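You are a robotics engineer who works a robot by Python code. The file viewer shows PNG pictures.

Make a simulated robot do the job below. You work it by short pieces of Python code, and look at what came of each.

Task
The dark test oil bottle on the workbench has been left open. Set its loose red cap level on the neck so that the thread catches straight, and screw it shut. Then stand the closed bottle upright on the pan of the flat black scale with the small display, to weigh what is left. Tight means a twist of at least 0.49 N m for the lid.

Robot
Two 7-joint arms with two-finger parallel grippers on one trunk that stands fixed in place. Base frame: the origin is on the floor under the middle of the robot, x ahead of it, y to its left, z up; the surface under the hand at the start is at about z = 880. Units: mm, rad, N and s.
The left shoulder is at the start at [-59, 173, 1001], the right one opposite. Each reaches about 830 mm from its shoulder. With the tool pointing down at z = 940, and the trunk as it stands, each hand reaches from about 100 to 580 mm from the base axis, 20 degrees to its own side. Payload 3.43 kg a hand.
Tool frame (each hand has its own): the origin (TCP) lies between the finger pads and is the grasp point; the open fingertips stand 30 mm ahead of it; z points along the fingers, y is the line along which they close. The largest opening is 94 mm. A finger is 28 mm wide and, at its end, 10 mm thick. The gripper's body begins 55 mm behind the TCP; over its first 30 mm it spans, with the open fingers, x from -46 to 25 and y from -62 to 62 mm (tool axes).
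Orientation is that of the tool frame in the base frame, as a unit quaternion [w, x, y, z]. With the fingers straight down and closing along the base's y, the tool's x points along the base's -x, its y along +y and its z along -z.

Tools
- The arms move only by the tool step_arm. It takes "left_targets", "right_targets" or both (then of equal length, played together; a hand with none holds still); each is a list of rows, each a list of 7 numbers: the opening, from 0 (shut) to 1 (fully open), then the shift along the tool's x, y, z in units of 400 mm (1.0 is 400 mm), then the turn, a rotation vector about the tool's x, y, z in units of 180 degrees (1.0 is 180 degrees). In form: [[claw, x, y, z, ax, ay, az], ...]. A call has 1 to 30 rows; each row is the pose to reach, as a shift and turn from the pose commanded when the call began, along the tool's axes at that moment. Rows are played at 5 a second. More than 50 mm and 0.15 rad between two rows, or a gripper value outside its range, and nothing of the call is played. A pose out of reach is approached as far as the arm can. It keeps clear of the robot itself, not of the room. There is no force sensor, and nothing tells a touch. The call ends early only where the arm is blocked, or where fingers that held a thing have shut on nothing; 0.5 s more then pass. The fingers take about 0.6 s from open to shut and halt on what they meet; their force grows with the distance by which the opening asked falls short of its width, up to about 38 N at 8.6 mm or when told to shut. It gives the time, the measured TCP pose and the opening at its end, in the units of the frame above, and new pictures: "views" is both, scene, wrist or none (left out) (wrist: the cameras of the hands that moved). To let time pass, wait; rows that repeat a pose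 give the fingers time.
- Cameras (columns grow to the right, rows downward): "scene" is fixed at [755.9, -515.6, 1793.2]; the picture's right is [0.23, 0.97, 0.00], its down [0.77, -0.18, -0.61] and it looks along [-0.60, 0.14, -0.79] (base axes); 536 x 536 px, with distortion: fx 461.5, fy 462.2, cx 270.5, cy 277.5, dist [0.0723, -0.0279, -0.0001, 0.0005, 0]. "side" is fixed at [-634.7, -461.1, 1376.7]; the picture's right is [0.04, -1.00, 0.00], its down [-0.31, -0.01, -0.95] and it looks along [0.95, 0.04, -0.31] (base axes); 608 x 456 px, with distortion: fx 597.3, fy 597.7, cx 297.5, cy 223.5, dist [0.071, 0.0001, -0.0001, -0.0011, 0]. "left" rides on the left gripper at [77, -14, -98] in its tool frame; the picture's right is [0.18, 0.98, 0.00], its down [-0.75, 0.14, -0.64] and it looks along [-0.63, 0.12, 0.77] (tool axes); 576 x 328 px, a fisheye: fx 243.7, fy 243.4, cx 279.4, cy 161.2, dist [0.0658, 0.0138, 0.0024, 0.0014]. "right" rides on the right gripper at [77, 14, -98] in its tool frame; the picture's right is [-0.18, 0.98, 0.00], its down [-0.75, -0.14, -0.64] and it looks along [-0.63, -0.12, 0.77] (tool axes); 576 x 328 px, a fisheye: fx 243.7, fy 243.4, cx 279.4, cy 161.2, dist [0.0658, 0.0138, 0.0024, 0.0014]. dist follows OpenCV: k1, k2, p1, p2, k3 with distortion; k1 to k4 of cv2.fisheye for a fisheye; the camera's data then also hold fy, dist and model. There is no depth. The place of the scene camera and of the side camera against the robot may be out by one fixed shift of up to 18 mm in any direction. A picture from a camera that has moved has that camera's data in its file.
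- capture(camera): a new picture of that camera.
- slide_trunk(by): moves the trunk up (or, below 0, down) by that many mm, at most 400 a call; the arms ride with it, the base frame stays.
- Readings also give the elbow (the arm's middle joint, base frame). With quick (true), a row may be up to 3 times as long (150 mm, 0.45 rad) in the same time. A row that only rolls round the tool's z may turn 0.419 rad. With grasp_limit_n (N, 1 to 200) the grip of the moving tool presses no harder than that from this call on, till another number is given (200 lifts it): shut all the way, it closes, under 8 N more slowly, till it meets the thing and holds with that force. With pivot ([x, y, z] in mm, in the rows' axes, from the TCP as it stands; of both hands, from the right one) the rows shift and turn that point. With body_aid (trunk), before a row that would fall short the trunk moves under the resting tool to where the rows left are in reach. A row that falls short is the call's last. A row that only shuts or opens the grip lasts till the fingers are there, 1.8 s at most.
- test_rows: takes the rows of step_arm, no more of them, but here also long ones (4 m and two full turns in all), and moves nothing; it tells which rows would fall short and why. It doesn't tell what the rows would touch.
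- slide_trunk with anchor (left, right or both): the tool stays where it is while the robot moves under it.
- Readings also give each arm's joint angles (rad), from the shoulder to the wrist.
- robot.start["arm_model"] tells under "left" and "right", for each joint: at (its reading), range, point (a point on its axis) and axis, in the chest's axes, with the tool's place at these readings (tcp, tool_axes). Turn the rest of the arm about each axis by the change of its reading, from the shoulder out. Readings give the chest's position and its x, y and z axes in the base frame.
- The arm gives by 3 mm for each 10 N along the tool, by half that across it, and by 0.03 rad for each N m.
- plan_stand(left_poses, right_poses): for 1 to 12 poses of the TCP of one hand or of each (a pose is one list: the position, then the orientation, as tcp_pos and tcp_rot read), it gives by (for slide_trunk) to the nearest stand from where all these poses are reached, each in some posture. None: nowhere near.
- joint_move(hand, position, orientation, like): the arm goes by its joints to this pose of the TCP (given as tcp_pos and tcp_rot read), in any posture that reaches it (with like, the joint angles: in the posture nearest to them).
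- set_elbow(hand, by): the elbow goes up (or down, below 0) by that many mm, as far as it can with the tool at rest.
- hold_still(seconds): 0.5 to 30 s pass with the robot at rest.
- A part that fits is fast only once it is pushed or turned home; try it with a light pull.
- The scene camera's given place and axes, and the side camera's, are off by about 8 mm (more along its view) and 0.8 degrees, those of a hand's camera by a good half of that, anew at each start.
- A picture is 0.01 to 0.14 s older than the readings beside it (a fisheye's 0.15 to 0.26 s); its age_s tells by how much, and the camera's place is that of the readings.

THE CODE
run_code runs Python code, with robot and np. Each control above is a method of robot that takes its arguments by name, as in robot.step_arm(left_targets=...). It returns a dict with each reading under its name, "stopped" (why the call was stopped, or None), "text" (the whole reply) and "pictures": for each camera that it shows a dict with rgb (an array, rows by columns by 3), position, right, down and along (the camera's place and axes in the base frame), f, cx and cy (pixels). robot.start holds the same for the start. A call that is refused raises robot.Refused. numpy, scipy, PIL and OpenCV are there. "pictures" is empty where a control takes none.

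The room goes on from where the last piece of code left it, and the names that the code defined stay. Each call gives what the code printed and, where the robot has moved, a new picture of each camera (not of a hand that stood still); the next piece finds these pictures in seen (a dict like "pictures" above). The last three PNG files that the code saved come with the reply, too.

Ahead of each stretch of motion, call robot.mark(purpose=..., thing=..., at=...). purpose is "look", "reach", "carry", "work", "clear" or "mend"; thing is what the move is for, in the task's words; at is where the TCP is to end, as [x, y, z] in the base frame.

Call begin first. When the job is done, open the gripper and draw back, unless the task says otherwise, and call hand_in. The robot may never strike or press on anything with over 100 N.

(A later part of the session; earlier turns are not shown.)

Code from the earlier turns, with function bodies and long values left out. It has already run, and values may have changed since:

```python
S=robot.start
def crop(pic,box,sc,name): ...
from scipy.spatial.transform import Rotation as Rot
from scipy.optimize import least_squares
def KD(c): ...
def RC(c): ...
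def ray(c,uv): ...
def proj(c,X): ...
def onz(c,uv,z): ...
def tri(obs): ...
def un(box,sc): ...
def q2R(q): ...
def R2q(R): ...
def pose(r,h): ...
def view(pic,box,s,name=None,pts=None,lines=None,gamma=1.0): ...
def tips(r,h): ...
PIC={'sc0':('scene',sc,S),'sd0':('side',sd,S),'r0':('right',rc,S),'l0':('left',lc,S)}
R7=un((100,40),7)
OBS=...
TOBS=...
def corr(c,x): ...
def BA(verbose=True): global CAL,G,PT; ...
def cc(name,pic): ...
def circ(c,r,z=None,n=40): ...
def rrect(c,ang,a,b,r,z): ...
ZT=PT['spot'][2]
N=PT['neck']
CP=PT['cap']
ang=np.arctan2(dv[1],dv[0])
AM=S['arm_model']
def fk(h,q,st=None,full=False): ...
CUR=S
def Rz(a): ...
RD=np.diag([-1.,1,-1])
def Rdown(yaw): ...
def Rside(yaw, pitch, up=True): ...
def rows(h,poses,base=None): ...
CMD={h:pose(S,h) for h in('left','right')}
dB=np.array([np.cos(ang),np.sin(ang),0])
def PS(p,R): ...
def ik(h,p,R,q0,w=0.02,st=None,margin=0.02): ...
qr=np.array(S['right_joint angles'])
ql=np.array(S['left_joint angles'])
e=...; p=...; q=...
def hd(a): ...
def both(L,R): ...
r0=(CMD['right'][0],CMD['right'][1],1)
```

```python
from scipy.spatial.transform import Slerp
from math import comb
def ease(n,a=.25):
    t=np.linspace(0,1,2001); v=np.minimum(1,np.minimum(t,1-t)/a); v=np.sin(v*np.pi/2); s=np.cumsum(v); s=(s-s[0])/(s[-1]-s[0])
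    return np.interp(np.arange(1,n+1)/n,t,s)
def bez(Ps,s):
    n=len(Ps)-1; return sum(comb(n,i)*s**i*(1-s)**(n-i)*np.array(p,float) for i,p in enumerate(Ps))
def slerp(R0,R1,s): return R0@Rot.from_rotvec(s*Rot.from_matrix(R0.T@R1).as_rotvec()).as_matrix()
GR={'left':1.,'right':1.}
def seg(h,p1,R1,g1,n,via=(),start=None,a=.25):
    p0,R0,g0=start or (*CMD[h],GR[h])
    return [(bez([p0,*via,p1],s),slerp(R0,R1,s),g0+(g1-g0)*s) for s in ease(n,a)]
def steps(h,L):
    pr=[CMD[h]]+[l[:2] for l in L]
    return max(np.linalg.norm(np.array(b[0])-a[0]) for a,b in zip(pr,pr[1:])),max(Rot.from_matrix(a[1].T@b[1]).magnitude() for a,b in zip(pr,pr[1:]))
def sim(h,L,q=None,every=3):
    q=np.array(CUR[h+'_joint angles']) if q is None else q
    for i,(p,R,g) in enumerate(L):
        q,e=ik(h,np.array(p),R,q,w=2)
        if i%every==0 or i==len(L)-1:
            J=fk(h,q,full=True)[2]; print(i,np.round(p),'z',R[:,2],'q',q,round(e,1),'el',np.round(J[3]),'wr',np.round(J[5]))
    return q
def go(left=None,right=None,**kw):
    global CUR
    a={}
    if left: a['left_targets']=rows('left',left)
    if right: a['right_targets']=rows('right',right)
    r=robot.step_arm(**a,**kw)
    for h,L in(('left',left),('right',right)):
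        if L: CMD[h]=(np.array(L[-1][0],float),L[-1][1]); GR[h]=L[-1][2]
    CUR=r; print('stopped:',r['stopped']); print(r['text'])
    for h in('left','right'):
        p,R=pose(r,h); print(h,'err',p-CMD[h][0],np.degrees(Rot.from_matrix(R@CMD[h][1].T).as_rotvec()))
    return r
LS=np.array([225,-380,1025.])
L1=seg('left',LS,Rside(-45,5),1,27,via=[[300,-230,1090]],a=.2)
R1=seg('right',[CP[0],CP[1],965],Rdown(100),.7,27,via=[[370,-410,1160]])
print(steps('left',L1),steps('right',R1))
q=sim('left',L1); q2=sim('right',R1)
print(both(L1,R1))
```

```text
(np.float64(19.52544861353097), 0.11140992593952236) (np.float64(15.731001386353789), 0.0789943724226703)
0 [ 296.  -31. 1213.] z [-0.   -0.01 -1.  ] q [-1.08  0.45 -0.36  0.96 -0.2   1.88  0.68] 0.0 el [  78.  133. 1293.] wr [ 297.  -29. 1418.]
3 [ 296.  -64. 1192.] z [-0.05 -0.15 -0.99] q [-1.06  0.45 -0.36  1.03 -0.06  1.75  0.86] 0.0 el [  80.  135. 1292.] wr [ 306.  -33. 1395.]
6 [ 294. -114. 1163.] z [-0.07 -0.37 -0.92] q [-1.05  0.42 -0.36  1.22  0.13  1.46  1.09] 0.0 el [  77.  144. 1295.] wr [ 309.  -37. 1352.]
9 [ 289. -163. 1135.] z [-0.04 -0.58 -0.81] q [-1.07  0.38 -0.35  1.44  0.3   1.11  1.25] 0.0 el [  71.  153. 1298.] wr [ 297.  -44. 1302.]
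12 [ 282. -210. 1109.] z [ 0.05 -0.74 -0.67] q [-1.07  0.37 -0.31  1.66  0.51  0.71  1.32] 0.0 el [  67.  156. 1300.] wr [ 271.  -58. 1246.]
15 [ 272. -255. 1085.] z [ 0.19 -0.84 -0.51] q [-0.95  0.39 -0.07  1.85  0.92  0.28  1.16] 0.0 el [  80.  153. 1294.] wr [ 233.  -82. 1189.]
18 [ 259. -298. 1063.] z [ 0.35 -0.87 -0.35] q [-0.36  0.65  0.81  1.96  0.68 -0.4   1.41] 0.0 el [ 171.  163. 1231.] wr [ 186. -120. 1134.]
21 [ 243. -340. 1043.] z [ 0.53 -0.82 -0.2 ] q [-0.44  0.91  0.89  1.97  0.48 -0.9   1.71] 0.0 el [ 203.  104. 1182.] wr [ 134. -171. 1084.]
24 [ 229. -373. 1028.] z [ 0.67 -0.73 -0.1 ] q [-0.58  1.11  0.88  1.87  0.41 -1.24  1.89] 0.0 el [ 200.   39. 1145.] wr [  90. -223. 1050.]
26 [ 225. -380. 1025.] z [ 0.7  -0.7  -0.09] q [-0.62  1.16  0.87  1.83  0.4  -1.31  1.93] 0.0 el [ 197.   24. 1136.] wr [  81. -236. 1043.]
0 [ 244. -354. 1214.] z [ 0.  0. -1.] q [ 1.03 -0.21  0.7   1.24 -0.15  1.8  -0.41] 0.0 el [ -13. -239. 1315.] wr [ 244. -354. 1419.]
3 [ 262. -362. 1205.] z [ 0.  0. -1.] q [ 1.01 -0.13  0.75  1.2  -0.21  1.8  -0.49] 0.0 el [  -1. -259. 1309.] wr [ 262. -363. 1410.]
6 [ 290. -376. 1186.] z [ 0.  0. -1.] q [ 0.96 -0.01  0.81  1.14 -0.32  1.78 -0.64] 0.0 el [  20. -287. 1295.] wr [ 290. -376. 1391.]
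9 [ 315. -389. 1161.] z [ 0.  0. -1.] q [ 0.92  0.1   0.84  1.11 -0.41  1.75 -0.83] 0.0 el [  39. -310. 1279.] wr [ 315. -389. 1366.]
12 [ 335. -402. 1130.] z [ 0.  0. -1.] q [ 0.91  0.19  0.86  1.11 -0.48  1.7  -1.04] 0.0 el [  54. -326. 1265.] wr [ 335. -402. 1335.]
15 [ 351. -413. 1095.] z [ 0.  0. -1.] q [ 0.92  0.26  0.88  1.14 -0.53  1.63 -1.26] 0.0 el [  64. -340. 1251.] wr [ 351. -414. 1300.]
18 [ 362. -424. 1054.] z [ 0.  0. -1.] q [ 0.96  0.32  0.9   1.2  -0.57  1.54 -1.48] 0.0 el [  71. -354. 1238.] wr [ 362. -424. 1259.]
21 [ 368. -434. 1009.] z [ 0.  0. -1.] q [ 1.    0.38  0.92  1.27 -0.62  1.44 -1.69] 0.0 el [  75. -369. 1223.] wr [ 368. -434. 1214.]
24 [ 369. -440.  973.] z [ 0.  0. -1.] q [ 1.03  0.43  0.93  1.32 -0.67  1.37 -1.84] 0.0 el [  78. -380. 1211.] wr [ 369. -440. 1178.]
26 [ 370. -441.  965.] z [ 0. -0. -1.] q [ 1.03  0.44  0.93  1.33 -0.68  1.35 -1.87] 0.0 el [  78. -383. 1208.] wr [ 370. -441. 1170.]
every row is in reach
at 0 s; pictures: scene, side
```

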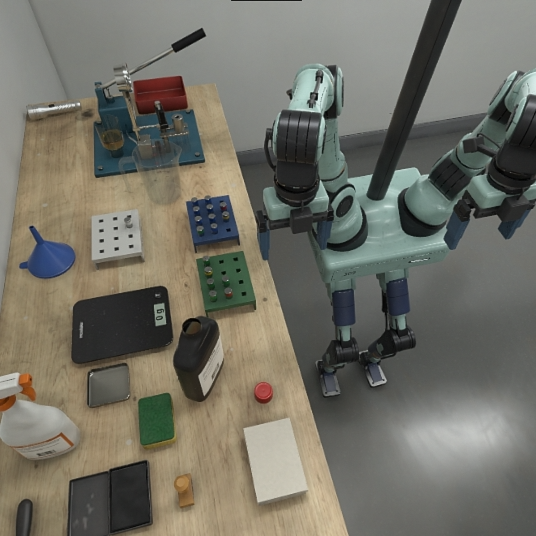

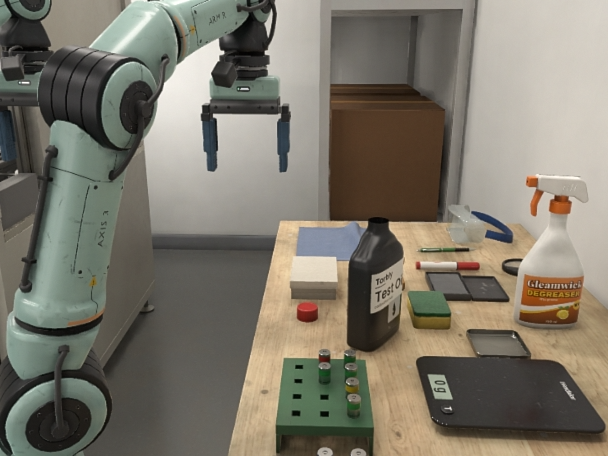

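```python
LS=np.array([218,-400,1020.]); RS=Rside(-48,4)
qS,e=ik('left',LS,RS,np.array([-0.7,1.15,0.75,1.8,0.45,-1.2,1.85]),w=2); print(qS,e)
qM,e=ik('left',LS,RS,qS,w=2)
ss=ease(28,.2); off=fk('left',ql)[0]-CMD['left'][0]
L1=[]
for s in ss:
    p,R=fk('left',ql+(qS-ql)*s); L1.append((p-off*(1-s),Rot.from_matrix(R).as_matrix(),1))
L1[-1]=(LS,RS,1)
R1=seg('right',[CP[0],CP[1],960],Rdown(120),.7,28,via=[[370,-415,1160]])
print(steps('left',L1),steps('right',R1))
q=sim('left',L1,every=2)
print(both(L1,R1))
```

```text
[-0.68  1.16  0.8   1.78  0.37 -1.24  1.98] 0.003789874658289561
(np.float64(39.05202246307079), 0.132167704948179) (np.float64(15.497152884022004), 0.09140775505528387)
0 [ 298.  -33. 1211.] z [ 0.01 -0.01 -1.  ] q [-1.08  0.45 -0.36  0.96 -0.21  1.87  0.67] 0.0 el [  77.  132. 1293.] wr [ 296.  -31. 1416.]
2 [ 308.  -71. 1192.] z [ 0.04 -0.08 -1.  ] q [-1.08  0.49 -0.34  1.   -0.17  1.73  0.72] 0.0 el [  81.  122. 1290.] wr [ 299.  -54. 1396.]
4 [ 318. -136. 1160.] z [ 0.09 -0.22 -0.97] q [-1.08  0.54 -0.31  1.06 -0.09  1.49  0.8 ] 0.0 el [  86.  105. 1284.] wr [ 300.  -91. 1359.]
6 [ 318. -206. 1128.] z [ 0.1  -0.38 -0.92] q [-1.08  0.61 -0.27  1.13  0.01  1.23  0.88] 0.0 el [  92.   86. 1276.] wr [ 297. -128. 1317.]
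8 [ 309. -270. 1102.] z [ 0.1  -0.53 -0.84] q [-1.08  0.66 -0.23  1.2   0.12  0.98  0.95] 0.0 el [  96.   70. 1267.] wr [ 288. -160. 1274.]
10 [ 295. -326. 1081.] z [ 0.1  -0.67 -0.73] q [-1.07  0.72 -0.16  1.26  0.24  0.73  1.01] 0.0 el [ 101.   55. 1258.] wr [ 275. -188. 1231.]
12 [ 277. -372. 1065.] z [ 0.1  -0.79 -0.61] q [-1.04  0.77 -0.06  1.33  0.39  0.48  1.04] 0.0 el [ 109.   44. 1247.] wr [ 257. -211. 1190.]
14 [ 260. -407. 1055.] z [ 0.12 -0.87 -0.48] q [-0.95  0.82  0.12  1.4   0.52  0.22  1.03] 0.0 el [ 125.   39. 1233.] wr [ 235. -228. 1153.]
16 [ 246. -430. 1047.] z [ 0.18 -0.92 -0.35] q [-0.79  0.91  0.43  1.47  0.54 -0.08  1.06] 0.0 el [ 156.   41. 1206.] wr [ 210. -241. 1119.]
18 [ 235. -442. 1042.] z [ 0.26 -0.94 -0.24] q [-0.66  1.02  0.68  1.54  0.43 -0.37  1.21] 0.0 el [ 184.   39. 1171.] wr [ 182. -250. 1090.]
20 [ 227. -442. 1036.] z [ 0.36 -0.92 -0.15] q [-0.61  1.12  0.82  1.61  0.33 -0.64  1.4 ] 0.0 el [ 198.   32. 1142.] wr [ 153. -254. 1067.]
22 [ 223. -433. 1030.] z [ 0.48 -0.87 -0.09] q [-0.59  1.2   0.89  1.68  0.29 -0.91  1.58] 0.0 el [ 204.   25. 1122.] wr [ 123. -254. 1050.]
24 [ 220. -415. 1024.] z [ 0.6  -0.8  -0.07] q [-0.58  1.25  0.94  1.74  0.28 -1.14  1.73] 0.0 el [ 207.   19. 1108.] wr [  98. -251. 1039.]
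26 [ 218. -402. 1021.] z [ 0.66 -0.75 -0.07] q [-0.57  1.27  0.97  1.78  0.29 -1.27  1.81] 0.0 el [ 208.   16. 1101.] wr [  83. -249. 1035.]
27 [ 218. -400. 1020.] z [ 0.67 -0.74 -0.07] q [-0.57  1.28  0.97  1.78  0.29 -1.29  1.82] 0.0 el [ 208.   15. 1100.] wr [  81. -248. 1034.]
every row is in reach
at 0 s; pictures: scene, side
```

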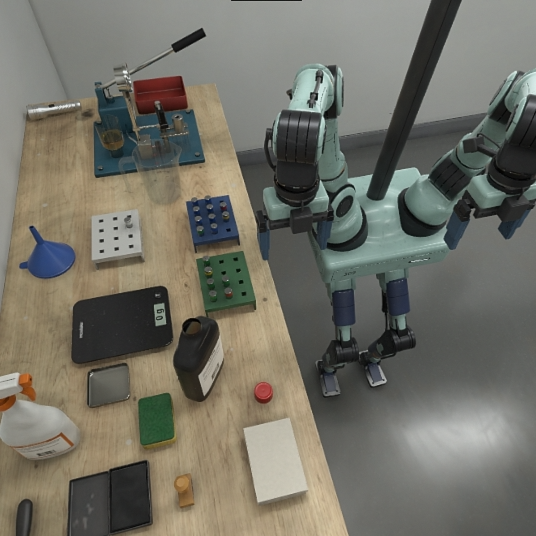

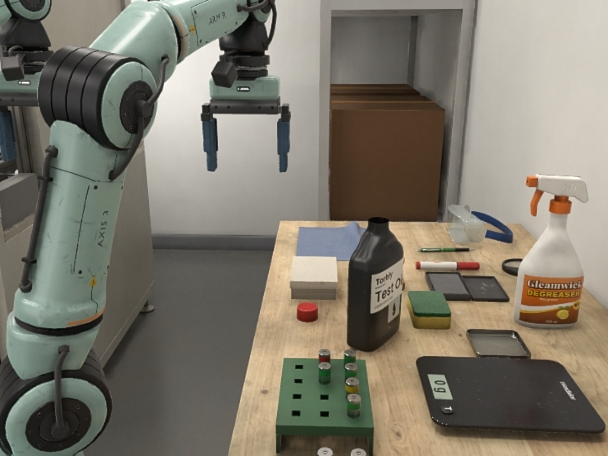

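```python
def handpts(p,R,g,h):
    w=47*g; pts=[]
    for s in(-1,1):
        for z in np.linspace(-55,30,6):
            for x in(-14,14):
                for y in(w,w+(11 if z>5 else 17)): pts.append([x,s*y,z])
    for x in(-25,0,25):
        for y in np.linspace(-max(52,w+15),max(52,w+15),7):
            for z in(-55,-85,-110): pts.append([x,y,z])
    for y in(-18,18):
        for z in(-55,-100): pts.append([-46,y,z])
    cy=14 if h=='right' else -14
    for x in(60,100):
        for y in(-18,18):
            for z in(-85,-125): pts.append([x,cy+y,z])
    for z in(-130,-165,-205,-240):
        for t in np.linspace(0,2*np.pi,9)[:-1]: pts.append([42*np.cos(t),42*np.sin(t),z])
    return np.array(p)+np.array(pts,float)@R.T
from scipy.spatial.distance import cdist
def botpts(c,a): return np.vstack([rrect(c,np.radians(a),58,25,15,z) for z in np.arange(880,1031,15)]+[rrect(c,np.radians(a),30,25,15,z) for z in np.arange(880,1060,15)]+[circ(c,17,z,12) for z in(1070,1088)])
def gaps(L,R,c=N,a=-33):
    Bp=botpts(c,a)
    print('hand-hand',[int(cdist(handpts(*l,'left'),handpts(*r,'right')).min()) for l,r in zip(L,R)])
    print('left-bottle',[int(cdist(handpts(*l,'left'),Bp).min()) for l in L])
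    print('right-bottle',[int(cdist(handpts(*r,'right'),Bp).min()) for r in R])
Pp=[bez([CMD['left'][0],[300,-250,1075],LS],s) for s in ss]
# least joint travel with the TCP kept on that curve
L1=[]
for s,p in zip(ss,Pp):
    qn=ql+(qS-ql)*s
    q=least_squares(lambda q:np.r_[fk('left',q)[0]-off*(1-s)-p,5*np.array([1,1,1,1,3,3,3])*(q-qn)],qn).x
    L1.append((p,Rot.from_matrix(fk('left',q)[1]).as_matrix(),1))
L1[-1]=(LS,RS,1)
print(steps('left',L1)); sim('left',L1,every=2); gaps(L1,R1); print(both(L1,R1))
```

```text
(np.float64(20.55487880851266), 0.14354166895505707)
0 [ 296.  -31. 1212.] z [ 0.   -0.01 -1.  ] q [-1.08  0.44 -0.36  0.97 -0.21  1.87  0.67] 0.0 el [  76.  135. 1294.] wr [ 295.  -29. 1417.]
2 [ 296.  -50. 1200.] z [ 0.03 -0.09 -1.  ] q [-1.09  0.41 -0.35  1.06 -0.17  1.74  0.72] 0.0 el [  71.  142. 1297.] wr [ 291.  -31. 1404.]
4 [ 296.  -82. 1181.] z [ 0.06 -0.23 -0.97] q [-1.1   0.37 -0.33  1.21 -0.1   1.52  0.8 ] 0.0 el [  64.  154. 1301.] wr [ 284.  -35. 1380.]
6 [ 294. -117. 1160.] z [ 0.09 -0.38 -0.92] q [-1.11  0.34 -0.32  1.36 -0.03  1.27  0.89] 0.0 el [  59.  163. 1303.] wr [ 275.  -40. 1349.]
8 [ 291. -151. 1140.] z [ 0.12 -0.51 -0.85] q [-1.11  0.32 -0.31  1.5   0.06  1.02  0.97] 0.0 el [  56.  167. 1305.] wr [ 266.  -47. 1315.]
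10 [ 287. -184. 1122.] z [ 0.16 -0.62 -0.77] q [-1.11  0.32 -0.29  1.63  0.16  0.76  1.04] 0.0 el [  56.  166. 1305.] wr [ 255.  -56. 1278.]
12 [ 282. -217. 1104.] z [ 0.2  -0.72 -0.67] q [-1.09  0.34 -0.25  1.75  0.31  0.51  1.06] 0.0 el [  60.  161. 1303.] wr [ 241.  -69. 1241.]
14 [ 275. -248. 1088.] z [ 0.24 -0.79 -0.56] q [-0.98  0.38 -0.08  1.84  0.52  0.25  1.01] 0.0 el [  73.  155. 1297.] wr [ 225.  -85. 1202.]
16 [ 267. -278. 1073.] z [ 0.29 -0.85 -0.44] q [-0.65  0.47  0.36  1.91  0.59 -0.05  1.03] 0.0 el [ 115.  158. 1275.] wr [ 208. -104. 1164.]
18 [ 258. -307. 1059.] z [ 0.35 -0.88 -0.33] q [-0.48  0.63  0.65  1.95  0.46 -0.36  1.24] 0.0 el [ 158.  148. 1242.] wr [ 188. -127. 1126.]
20 [ 248. -335. 1046.] z [ 0.41 -0.88 -0.22] q [-0.45  0.8   0.77  1.96  0.37 -0.64  1.44] 0.0 el [ 189.  122. 1206.] wr [ 164. -154. 1092.]
22 [ 237. -362. 1035.] z [ 0.5  -0.86 -0.13] q [-0.48  0.97  0.83  1.93  0.32 -0.9   1.63] 0.0 el [ 205.   85. 1169.] wr [ 135. -186. 1062.]
24 [ 226. -385. 1026.] z [ 0.6  -0.8  -0.08] q [-0.55  1.13  0.87  1.86  0.31 -1.13  1.79] 0.0 el [ 207.   44. 1137.] wr [ 104. -221. 1043.]
26 [ 219. -398. 1021.] z [ 0.66 -0.75 -0.07] q [-0.61  1.21  0.9   1.79  0.32 -1.25  1.88] 0.0 el [ 201.   18. 1120.] wr [  84. -245. 1035.]
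27 [ 218. -400. 1020.] z [ 0.67 -0.74 -0.07] q [-0.62  1.22  0.9   1.78  0.33 -1.27  1.89] 0.0 el [ 200.   14. 1118.] wr [  81. -248. 1034.]
hand-hand [196, 191, 182, 171, 159, 148, 136, 125, 114, 105, 96, 88, 82, 77, 74, 71, 67, 63, 59, 55, 52, 51, 51, 52, 54, 56, 57, 58]
left-bottle [447, 438, 424, 407, 387, 368, 349, 331, 314, 298, 283, 268, 255, 242, 230, 217, 205, 191, 173, 156, 141, 126, 113, 101, 93, 86, 82, 81]
right-bottle [164, 161, 156, 151, 144, 135, 127, 121, 117, 113, 112, 112, 114, 118, 115, 102, 90, 76, 62, 51, 44, 44, 51, 51, 46, 44, 44, 44]
every row is in reach
at 0 s; pictures: scene, side
```

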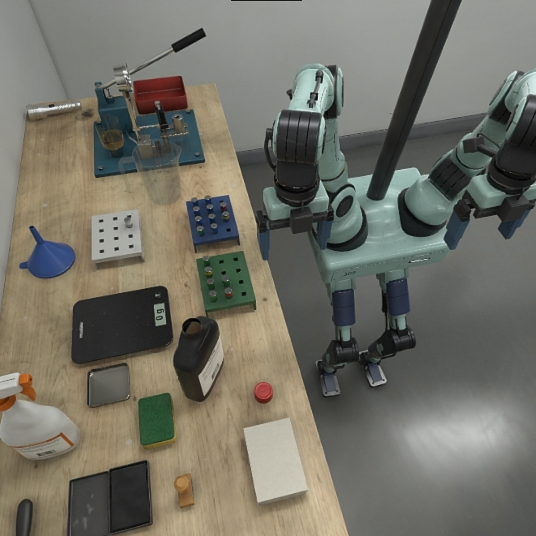

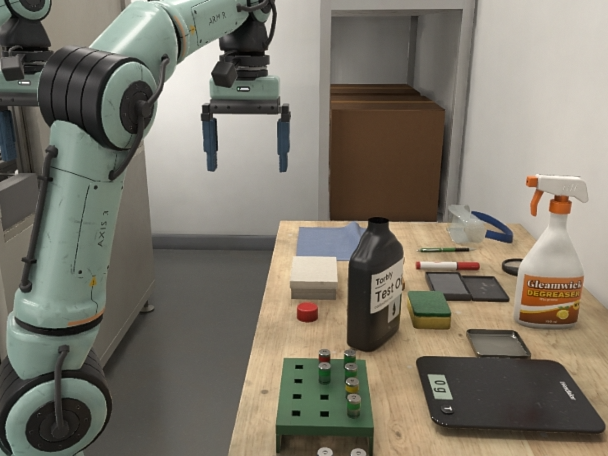

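```python
robot.mark(purpose="reach",thing="red cap (right hand), test oil bottle (left hand)",at=[float(CP[0]),float(CP[1]),960.])
r1=go(L1,R1)
```

```text
stopped: None
clock: 6.2
left_tcp_pos: [217.5, -400.0, 1019.7]
left_tcp_rot: [0.28, 0.668, -0.296, 0.623]
left_width: 94.0
left_joint angles: [-0.525, 1.347, 1.058, 1.784, 0.246, -1.311, 1.737]
left_elbow: [216.3, 17.1, 1079.5]
right_tcp_pos: [370.6, -440.9, 959.2]
right_tcp_rot: [0.001, 0.866, -0.5, -0.003]
right_width: 66.3
right_joint angles: [1.037, 0.457, 0.946, 1.33, -0.696, 1.353, -2.208]
right_elbow: [82.2, -384.0, 1203.4]
left joints allow a turn about the tool's z of: [4.363, -2.094]
right joints allow a turn about the tool's z of: [5.411, -0.873]
trunk travel left (down, up): [-278.0, 58.0]
chest position: [-87.2, 0.1, 1005.3]
chest axes: [[0.9895, 0.0, -0.1448], [0.0, 1.0, 0.0], [0.1448, 0.0, 0.9895]]
left err [-0.5  0.  -0.3] [-0.31  0.13 -0.08]
right err [ 1.09  0.33 -0.8 ] [ 0.07  0.36 -0.  ]
at 6 s; pictures: scene, right, left, side
```

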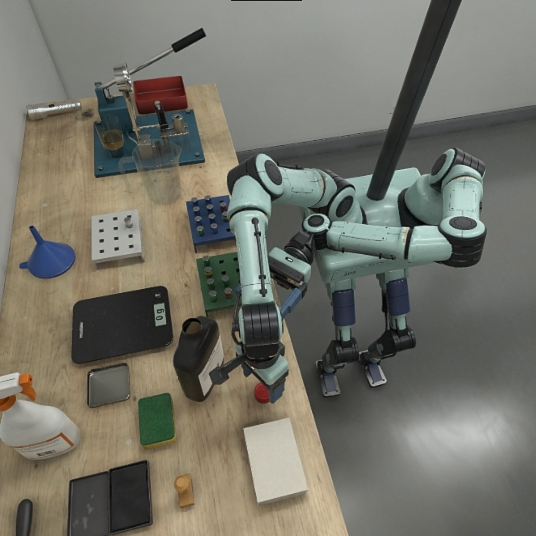

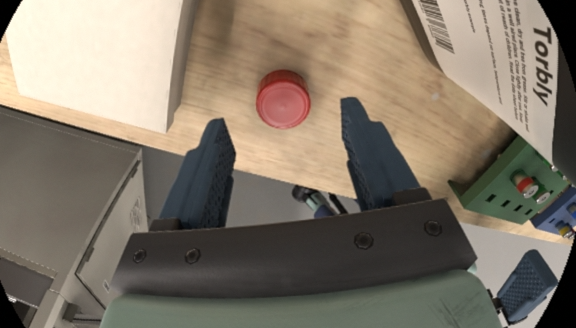

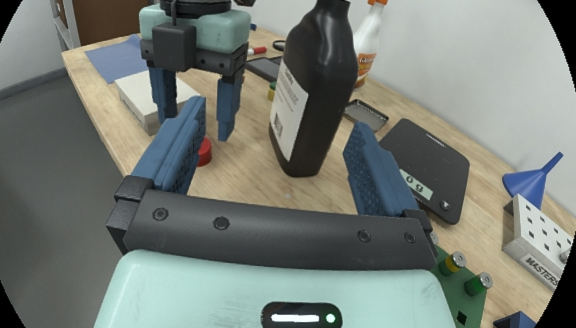

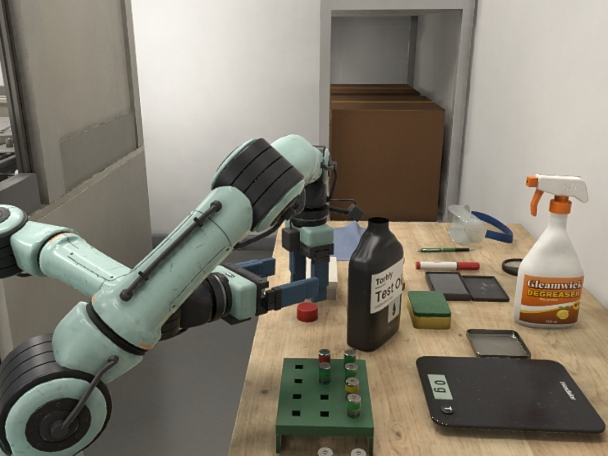

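```python
V1=dict(seen); PIC.update({'r1':('right',V1['right'],r1),'l1':('left',V1['left'],r1),'sd1':('side',V1['side'],r1),'sc1':('scene',V1['scene'],r1)})
c=cc('right',V1['right']); allp=np.array([PT[n] for n in PT if n!='foot'])
view(c,(130,0,400,160),6,'a.png',pts=proj(c,allp),lines=[proj(c,circ(CP,18.8)),proj(c,circ(CP,18.8,ZT))])
view(c,(380,0,576,240),6,'b.png',pts=proj(c,allp))
c=cc('left',V1['left'])
view(c,(90,0,490,220),4,'c.png',pts=proj(c,allp),lines=[proj(c,circ(N,16.5)),proj(c,rrect(N,ang,58,25,15,ZT+5))])
```

```text
at 6 s; pictures: a.png, b.png, c.png
```

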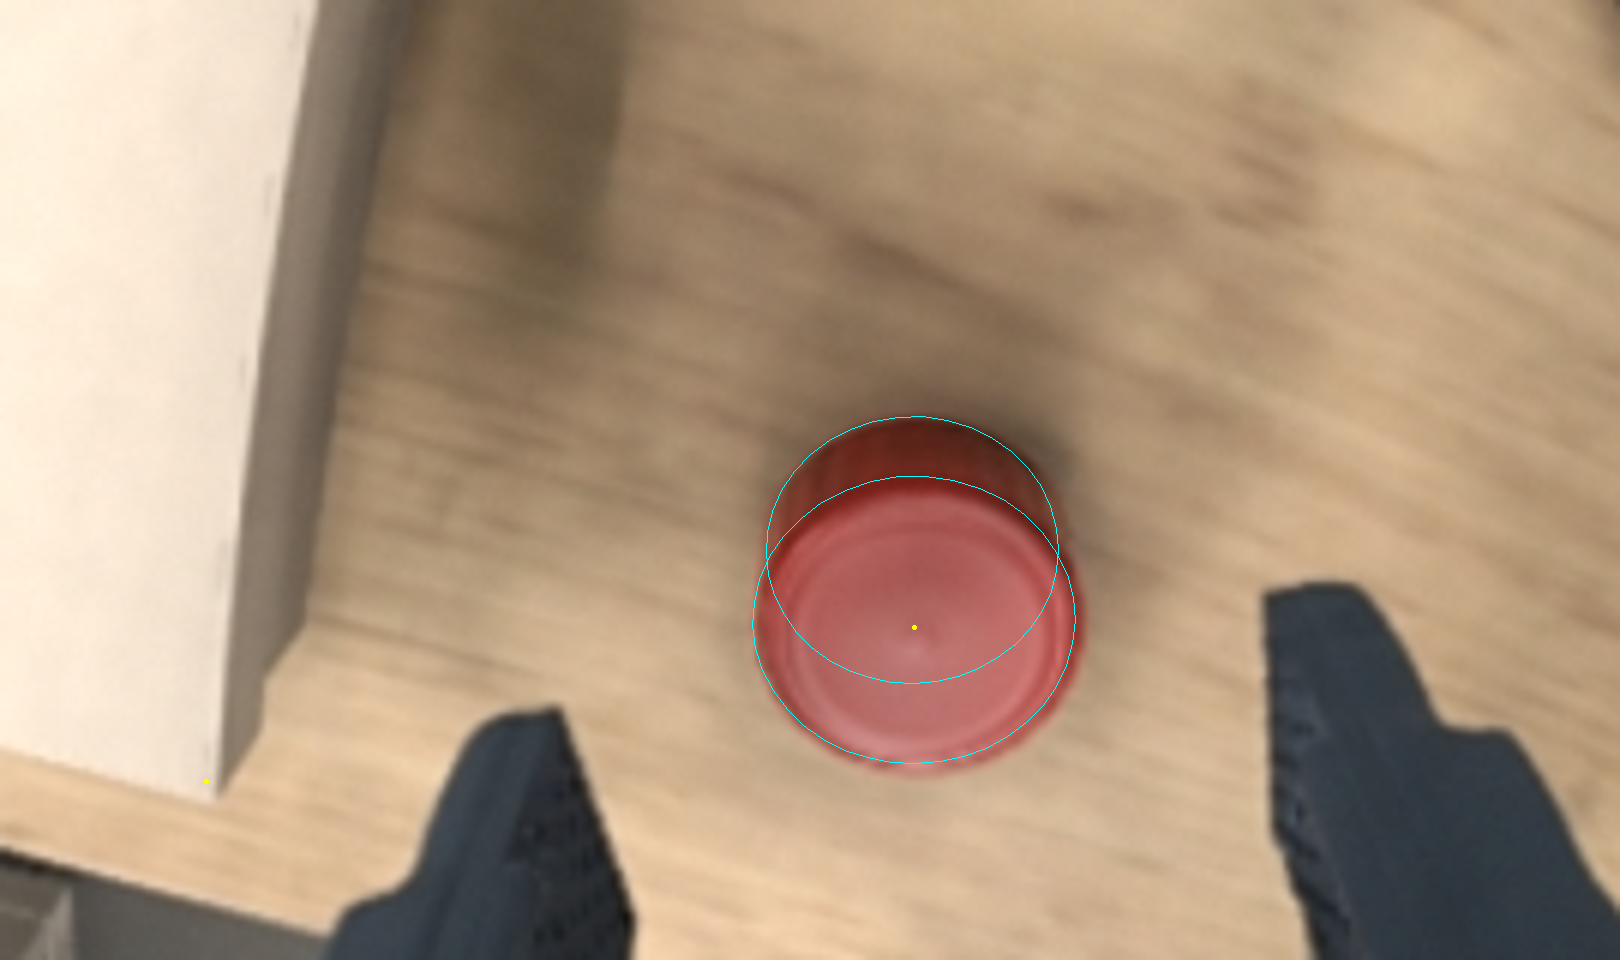

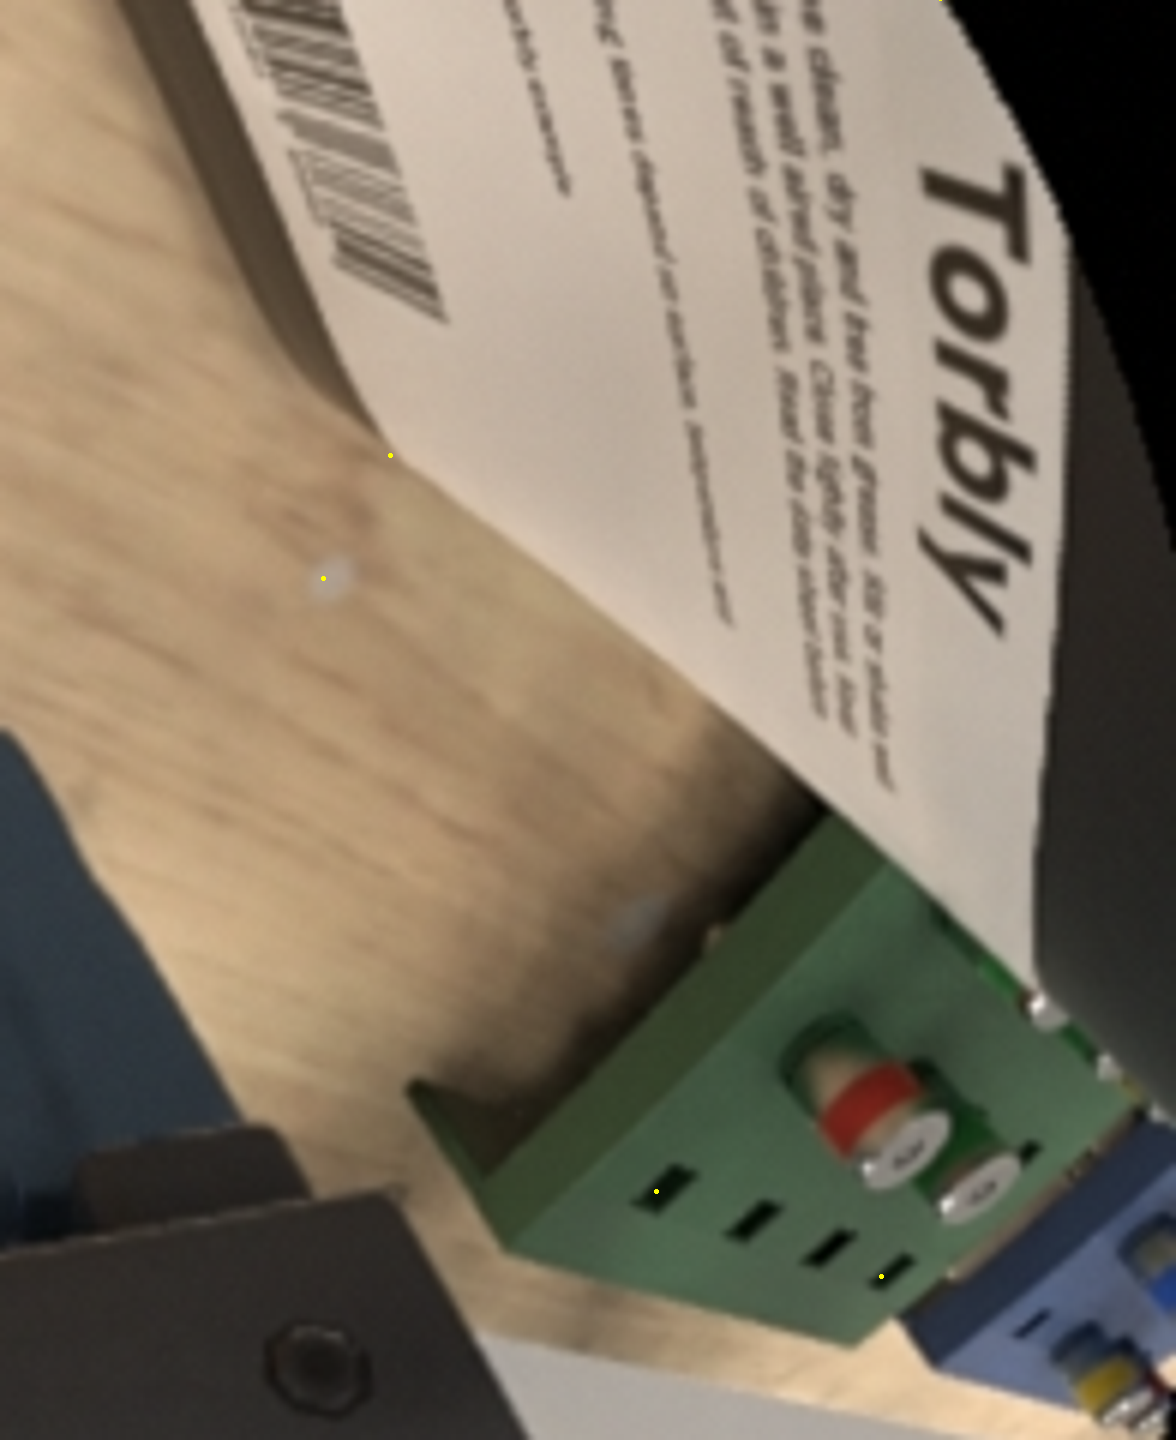

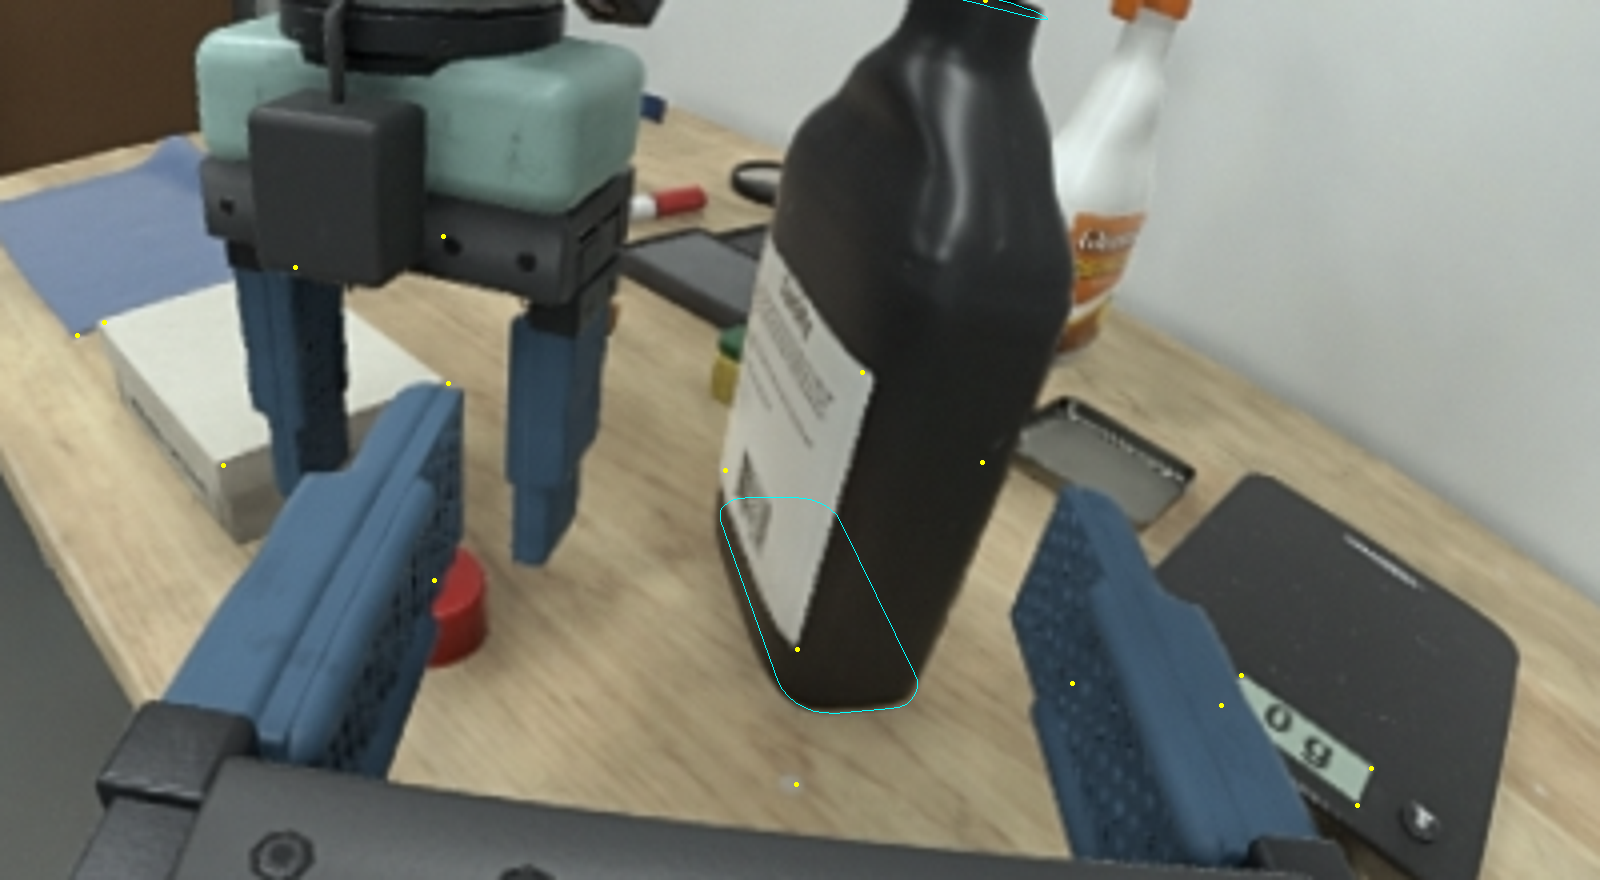

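```python
a6=un((130,0),6); b6=un((380,0),6); c4=un((90,0),4)
OBS['cap']['r1']=a6(921,640); OBS['b2']['r1']=a6(216,802); OBS['spot']['r1']=b6(331,579); OBS['h1']['r1']=b6(664,1188); OBS['h4']['r1']=b6(891,1271)
OBS['b3']['l1']=c4(99,323); OBS['b2']['l1']=c4(217,464); OBS['lab2']['l1']=c4(796,648); OBS['spot']['l1']=c4(791,784); OBS['d4']['l1']=c4(1371,769); OBS['d3']['l1']=c4(1356,805); OBS['cloth1']['l1']=c4(74,336)
OBS['lab4']={'l1':c4(873,378),'r0':R7(546,383)}
TOBS+=[('r1','right','tip',(1,-1),a6(560,706)),('r1','right','tip',(-1,-1),a6(636,918)),('r1','right','tip',(1,1),a6(1262,593)),('r1','right','tip',(-1,1),a6(1273,836))]
BA()
ZT=PT['spot'][2]; N=PT['neck']; CP=PT['cap']; dv=PT['lab1']-PT['lab2']; ang=np.arctan2(dv[1],dv[0]); print(np.degrees(ang))
```

```text
scene [  9.25  -7.65 -16.63] [-0.68 -0.5  -0.  ]
side [  7.73 -11.48   7.43] [ 0.01 -0.12 -0.15]
right [-3.74 -1.25  4.81] [ 0.12  0.17 -0.32]
left [-0.97 -0.48 -8.07] [-0.2   0.24  0.32]
g [ 13.53  30.03   1.01  24.44  21.45  39.13 -64.14]
cap [ 368.7  -440.48  899.51] [0.29 0.33 0.58]
neck [ 300.89 -556.05 1088.78] [0.63 0.6  0.66]
spot [ 248.47 -488.24  878.25] [0.51 0.4  0.46]
spot2 [ 210.14 -606.54  878.11] [0.81 0.73 0.56]
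knot [ 316.02 -706.96  878.28] [0.76 0.75 0.55]
spot3 [ 403.92 -722.03  878.16] [0.91 0.8  0.55]
d1 [ 160.82 -649.26  896.3 ] [0.75 0.74 0.62]
d2 [ 160.59 -624.97  896.17] [0.73 0.71 0.62]
d3 [  98.8  -624.68  896.21] [0.79 0.78 0.61]
d4 [  98.93 -649.53  896.36] [0.72 0.77 0.61]
b1 [ 444.43 -496.23  917.06] [0.63 0.55 0.49]
b2 [ 443.03 -403.55  917.1 ] [0.39 0.36 0.42]
b3 [ 576.08 -404.09  916.94] [0.73 0.52 0.48]
b4 [ 576.44 -495.98  917.04] [0.72 0.66 0.5 ]
lab1 [ 355.93 -561.79  902.06] [0.74 0.89 1.25]
lab2 [ 273.42 -508.51  904.68] [0.68 1.24 1.55]
h1 [ 132.07 -436.5   919.92] [0.95 0.52 0.53]
h4 [  24.05 -437.21  919.98] [1.17 0.63 0.56]
cloth1 [ 651.13 -406.03  879.38] [2.   0.74 1.31]
cloth2 [ 655.31 -629.2   876.25] [3.33 3.01 3.1 ]
foot [894.13 411.28   6.37] [10.49  8.84 18.69]
lab4 [ 273.98 -508.83  999.59] [0.92 1.39 1.08]
[('sc0', ('left', 'tipm', (-1, 1)), array([1.16, 0.5 ])), ('r0', ('right', 'tip', (1, -1)), array([ 0.43, -0.99])), ('r1', ('right', 'tip', (1, -1)), array([-3.08,  0.07])), ('r1', ('right', 'tip', (-1, -1)), array([-2.74,  0.42])), ('r1', ('right', 'tip', (1, 1)), array([-2.74,  0.46])), ('r1', ('right', 'tip', (-1, 1)), array([-2.81, -0.82])), ('l1', 'spot', array([ 1.15, -0.08]))]
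-32.853427538086876
at 6 s; pictures: none, as the robot has not moved
```

```python
TOBS=[t for t in TOBS if t[0]!='r1']; BA(False)
ZT=PT['spot'][2]; N=PT['neck']; CP=PT['cap']; print(CP,ZT,N,CAL['right'])
pg=np.array([CP[0]-.7,CP[1]-.2,ZT+34.8])
robot.mark(purpose="reach",thing="red cap",at=[float(v) for v in pg])
R2=seg('right',pg,Rdown(120),.58,6,a=.35)+[(pg,Rdown(120),0.)]
r2=go(right=R2,grasp_limit_n=38)
```

```text
[ 368.5  -440.37  899.54] 878.2866677660289 [ 300.89 -555.91 1088.7 ] [-3.58 -0.99  4.87  0.    0.   -0.01]
stopped: None
clock: 8.3
left_tcp_pos: [217.5, -399.9, 1019.8]
left_tcp_rot: [0.28, 0.667, -0.296, 0.623]
left_width: 94.0
left_joint angles: [-0.525, 1.347, 1.058, 1.784, 0.246, -1.311, 1.735]
left_elbow: [216.3, 17.1, 1079.5]
right_tcp_pos: [366.4, -440.4, 913.3]
right_tcp_rot: [-0.002, 0.867, -0.499, 0.001]
right_width: 38.2
right_joint angles: [1.051, 0.496, 0.911, 1.422, -0.731, 1.227, -2.175]
right_elbow: [79.6, -395.9, 1193.1]
right joints allow a turn about the tool's z of: [5.585, -1.047]
trunk travel left (down, up): [-278.0, 58.0]
chest position: [-87.1, 0.1, 1005.3]
chest axes: [[0.9895, 0.0, -0.1449], [0.0, 1.0, 0.0], [0.1449, 0.0, 0.9895]]
left err [-0.5  0.1 -0.2] [-0.34  0.06 -0.11]
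right err [-1.4   0.17  0.21] [ 0.14 -0.21  0.16]
at 8 s; pictures: scene, right, side
```

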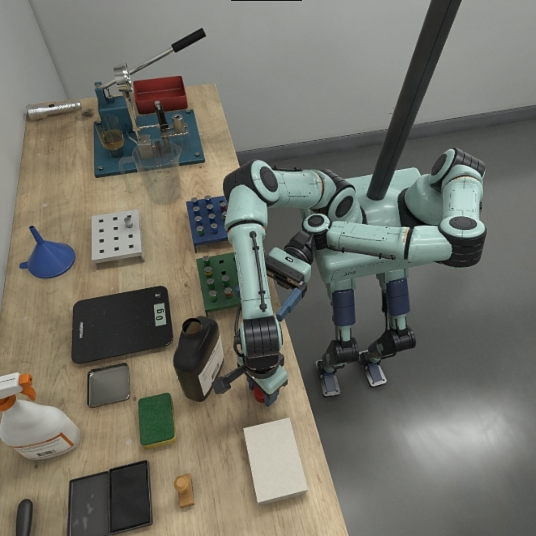

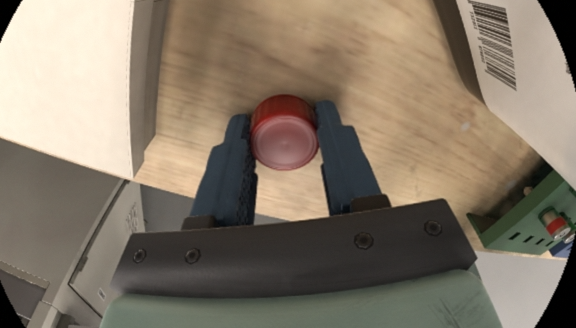

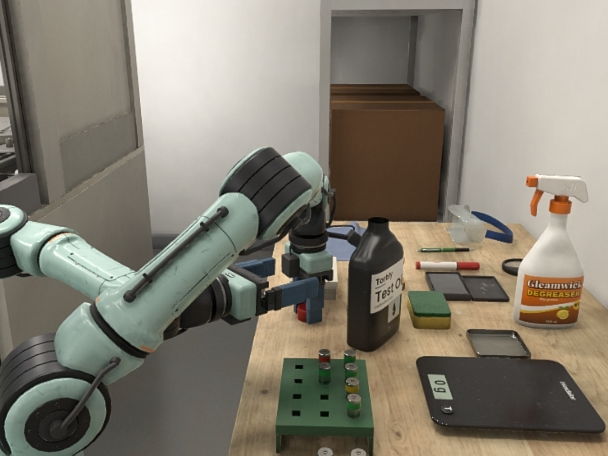

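```python
V2=dict(seen); PIC['r2']=('right',V2['right'],r2)
c=cc('right',V2['right'])
view(c,(200,70,380,200),8,'a.png',pts=proj(c,[CP]),lines=[proj(c,circ(CP,19.2)),proj(c,circ(CP,19.2,ZT))]+[proj(c,t) for t in tips(r2,'right')])
A0=-33; dB=hd(A0); BACK=46; ZL=1000; PIT=3
pL=np.array([N[0],N[1],ZL])-BACK*dB; RL=Rside(A0,PIT)
pre=pL-52*dB
for RW in([300,-440,1150],[290,-420,1150]):
    R3=seg('right',RW,Rdown(120),0,14,via=[[368,-438,1080]],a=.3); R3=[(p,R,0.) for p,R,g in R3]
    L3=[(*CMD['left'],1)]*4+seg('left',pre,RL,1,10,via=[[205,-480,1005]],a=.3)
    print(steps('left',L3),steps('right',R3)); gaps(L3,R3)
    L4=seg('left',pL,RL,1,6,start=L3[-1]); R4=[R3[-1]]*6
    print(both(L3+L4,R3+R4)); gaps(L4,R4)
sim('left',L3+L4); sim('right',R3,every=20)
```

```text
(np.float64(17.385160494558797), 0.03355328821585521) (np.float64(26.279915466996787), 0.0)
hand-hand [55, 53, 54, 50, 56, 66, 60, 59, 66, 78, 92, 102, 108, 110]
left-bottle [81, 81, 81, 81, 78, 69, 60, 51, 43, 37, 34, 31, 29, 29]
right-bottle [40, 40, 41, 50, 52, 56, 59, 69, 80, 83, 84, 85, 87, 87]
every row is in reach
hand-hand [110, 102, 94, 86, 80, 77]
left-bottle [26, 22, 21, 21, 21, 21]
right-bottle [87, 87, 87, 87, 87, 87]
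(np.float64(17.385160494558797), 0.03355328821585521) (np.float64(26.32321678919652), 0.0)
hand-hand [55, 53, 54, 49, 55, 63, 57, 55, 65, 79, 92, 102, 108, 107]
left-bottle [81, 81, 81, 81, 78, 69, 60, 51, 43, 37, 34, 31, 29, 29]
right-bottle [40, 40, 41, 50, 53, 59, 63, 74, 86, 91, 98, 102, 105, 107]
every row is in reach
hand-hand [103, 96, 90, 84, 80, 78]
left-bottle [26, 22, 21, 21, 21, 21]
right-bottle [107, 107, 107, 107, 107, 107]
0 [ 218. -400. 1020.] z [ 0.67 -0.74 -0.07] q [-0.53  1.35  1.06  1.78  0.25 -1.31  1.73] 0.0 el [ 216.   16. 1078.] wr [  81. -248. 1034.]
3 [ 218. -400. 1020.] z [ 0.67 -0.74 -0.07] q [-0.53  1.35  1.06  1.78  0.25 -1.31  1.73] 0.0 el [ 216.   16. 1078.] wr [  81. -248. 1034.]
6 [ 213. -436. 1013.] z [ 0.71 -0.7  -0.07] q [-0.65  1.43  1.04  1.6   0.25 -1.34  1.72] 0.0 el [ 192.  -23. 1067.] wr [  67. -293. 1027.]
9 [ 212. -478. 1005.] z [ 0.78 -0.62 -0.06] q [-0.82  1.54  1.02  1.31  0.26 -1.35  1.7 ] 0.0 el [ 151.  -70. 1052.] wr [  52. -350. 1017.]
12 [ 218. -501. 1000.] z [ 0.83 -0.55 -0.05] q [-0.94  1.62  1.01  1.06  0.27 -1.33  1.69] 0.0 el [ 116.  -98. 1040.] wr [  47. -388. 1011.]
15 [ 232. -511. 1000.] z [ 0.84 -0.54 -0.05] q [-0.97  1.64  1.01  0.94  0.27 -1.26  1.67] 0.0 el [ 106. -104. 1035.] wr [  60. -400. 1011.]
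18 [ 258. -528. 1000.] z [ 0.84 -0.54 -0.05] q [-1.03  1.69  1.02  0.69  0.28 -1.1   1.63] 0.0 el [  84. -117. 1025.] wr [  86. -417. 1011.]
19 [ 262. -531. 1000.] z [ 0.84 -0.54 -0.05] q [-1.05  1.71  1.02  0.63  0.28 -1.07  1.62] 0.0 el [  78. -120. 1023.] wr [  91. -419. 1011.]
0 [ 368. -440.  919.] z [ 0.  0. -1.] q [ 1.05  0.49  0.91  1.42 -0.72  1.24 -2.18] 0.0 el [  81. -393. 1195.] wr [ 368. -441. 1124.]
13 [ 290. -420. 1150.] z [ 0.  0. -1.] q [ 1.25  0.04  0.99  1.19 -0.32  1.69 -2.47] 0.0 el [  23. -303. 1287.] wr [ 290. -420. 1355.]
at 8 s; pictures: scene, side, a.png
```

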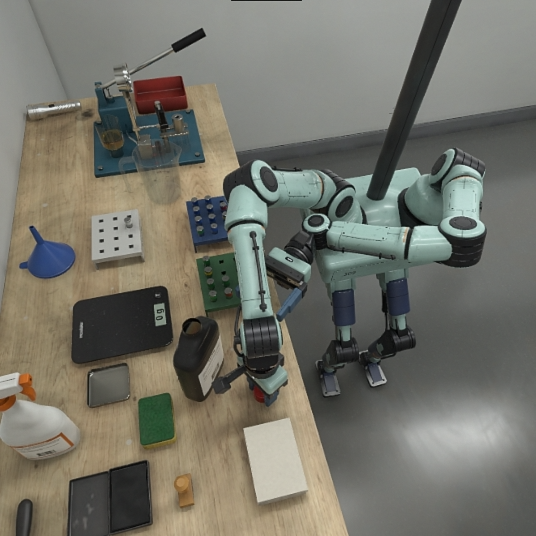

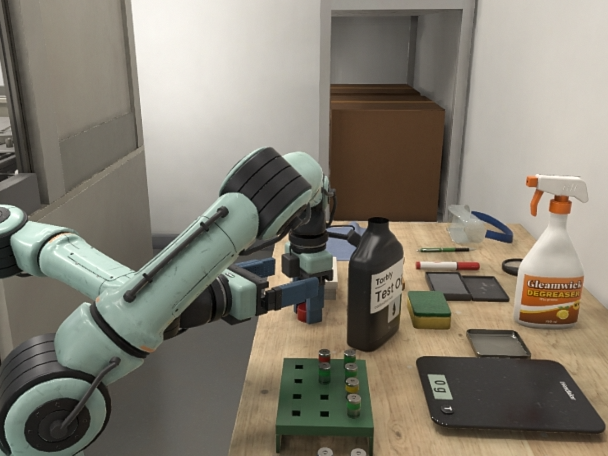

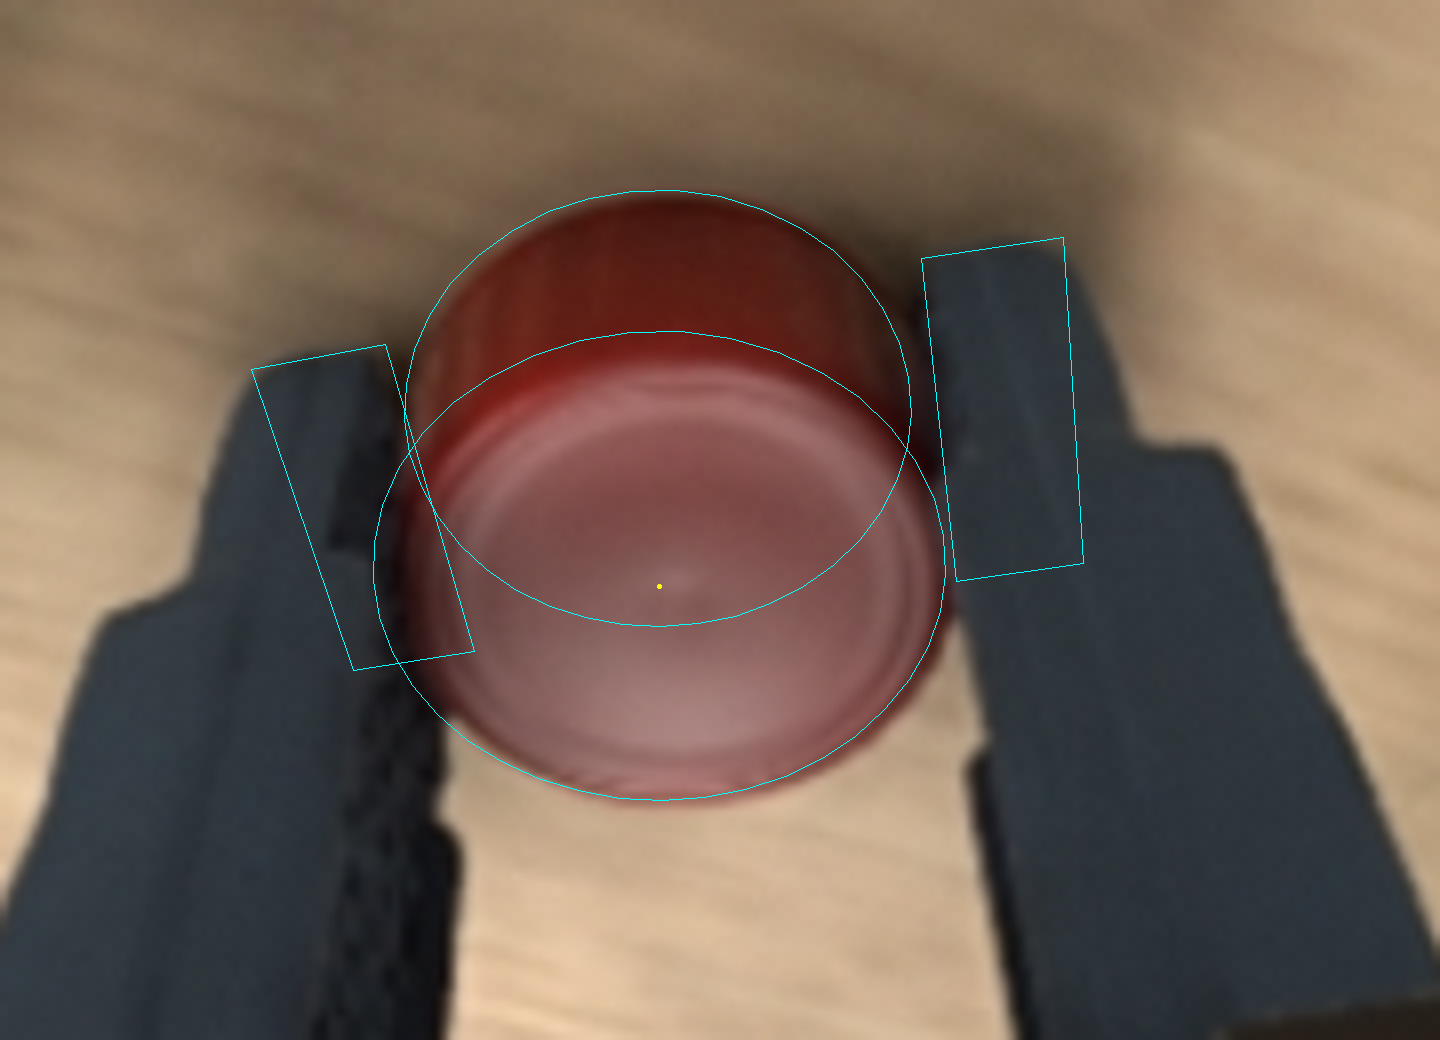

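```python
ZL=1003; pL=np.array([N[0],N[1],ZL])-BACK*dB
RW=np.array([298,-438,1150.])
R3=[(p,R,0.) for p,R,g in seg('right',RW,Rdown(120),0,13,via=[[368,-438,1080]],a=.3)]; R3+= [R3[-1]]*5
p0,R0=CMD['left']; L3=[(p0,R0,1)]*3
for s in ease(15,.3):
    L3.append((bez([p0,[208,-470,1012],pL-70*dB+[0,0,5],pL],s),slerp(R0,RL,min(1,s/.8)),1-.15*max(0,(s-.8)/.2)))
print(steps('left',L3),steps('right',R3)); gaps(L3,R3); t=both(L3,R3); print(t)
print('lowest left point',min(handpts(*l,'left')[:,2].min() for l in L3))
assert t.startswith('every') and min(cdist(handpts(*l,'left'),botpts(N,-33)).min() for l in L3)>10
robot.mark(purpose="reach",thing="test oil bottle (left hand; the right lifts the red cap)",at=[float(v) for v in pL])
r3=go(L3,R3)
```

```text
(np.float64(13.670841150281177), 0.02796107351321264) (np.float64(28.484063478645233), 0.0)
hand-hand [55, 53, 53, 50, 60, 64, 57, 58, 66, 79, 91, 98, 102, 97, 89, 82, 77, 75]
left-bottle [81, 81, 81, 79, 73, 66, 60, 51, 45, 39, 33, 28, 23, 19, 18, 16, 15, 14]
right-bottle [40, 41, 43, 49, 55, 57, 64, 77, 82, 85, 86, 88, 89, 89, 89, 89, 89, 89]
every row is in reach
lowest left point 959.9415189946516
stopped: None
clock: 12.5
left_tcp_pos: [262.5, -530.4, 1003.4]
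left_tcp_rot: [0.196, 0.695, -0.205, 0.661]
left_width: 81.1
left_joint angles: [-1.051, 1.7, 1.016, 0.637, 0.284, -1.068, 1.621]
left_elbow: [78.0, -119.3, 1024.4]
right_tcp_pos: [299.6, -436.8, 1150.3]
right_tcp_rot: [-0.002, 0.867, -0.499, 0.001]
right_width: 38.2
right_joint angles: [1.185, 0.136, 1.005, 1.082, -0.429, 1.742, -2.445]
right_elbow: [33.5, -326.2, 1274.0]
left joints allow a turn about the tool's z of: [3.491, -1.571]
right joints allow a turn about the tool's z of: [5.411, -0.873]
trunk travel left (down, up): [-278.0, 58.0]
chest position: [-86.9, 0.1, 1005.8]
chest axes: [[0.9895, 0.0, -0.1445], [0.0, 1.0, 0.0], [0.1445, 0.0, 0.9895]]
left err [0.19 0.46 0.4 ] [-0.15 -0.08  0.05]
right err [1.6 1.2 0.3] [ 0.14 -0.21  0.16]
at 13 s; pictures: scene, right, left, side
```

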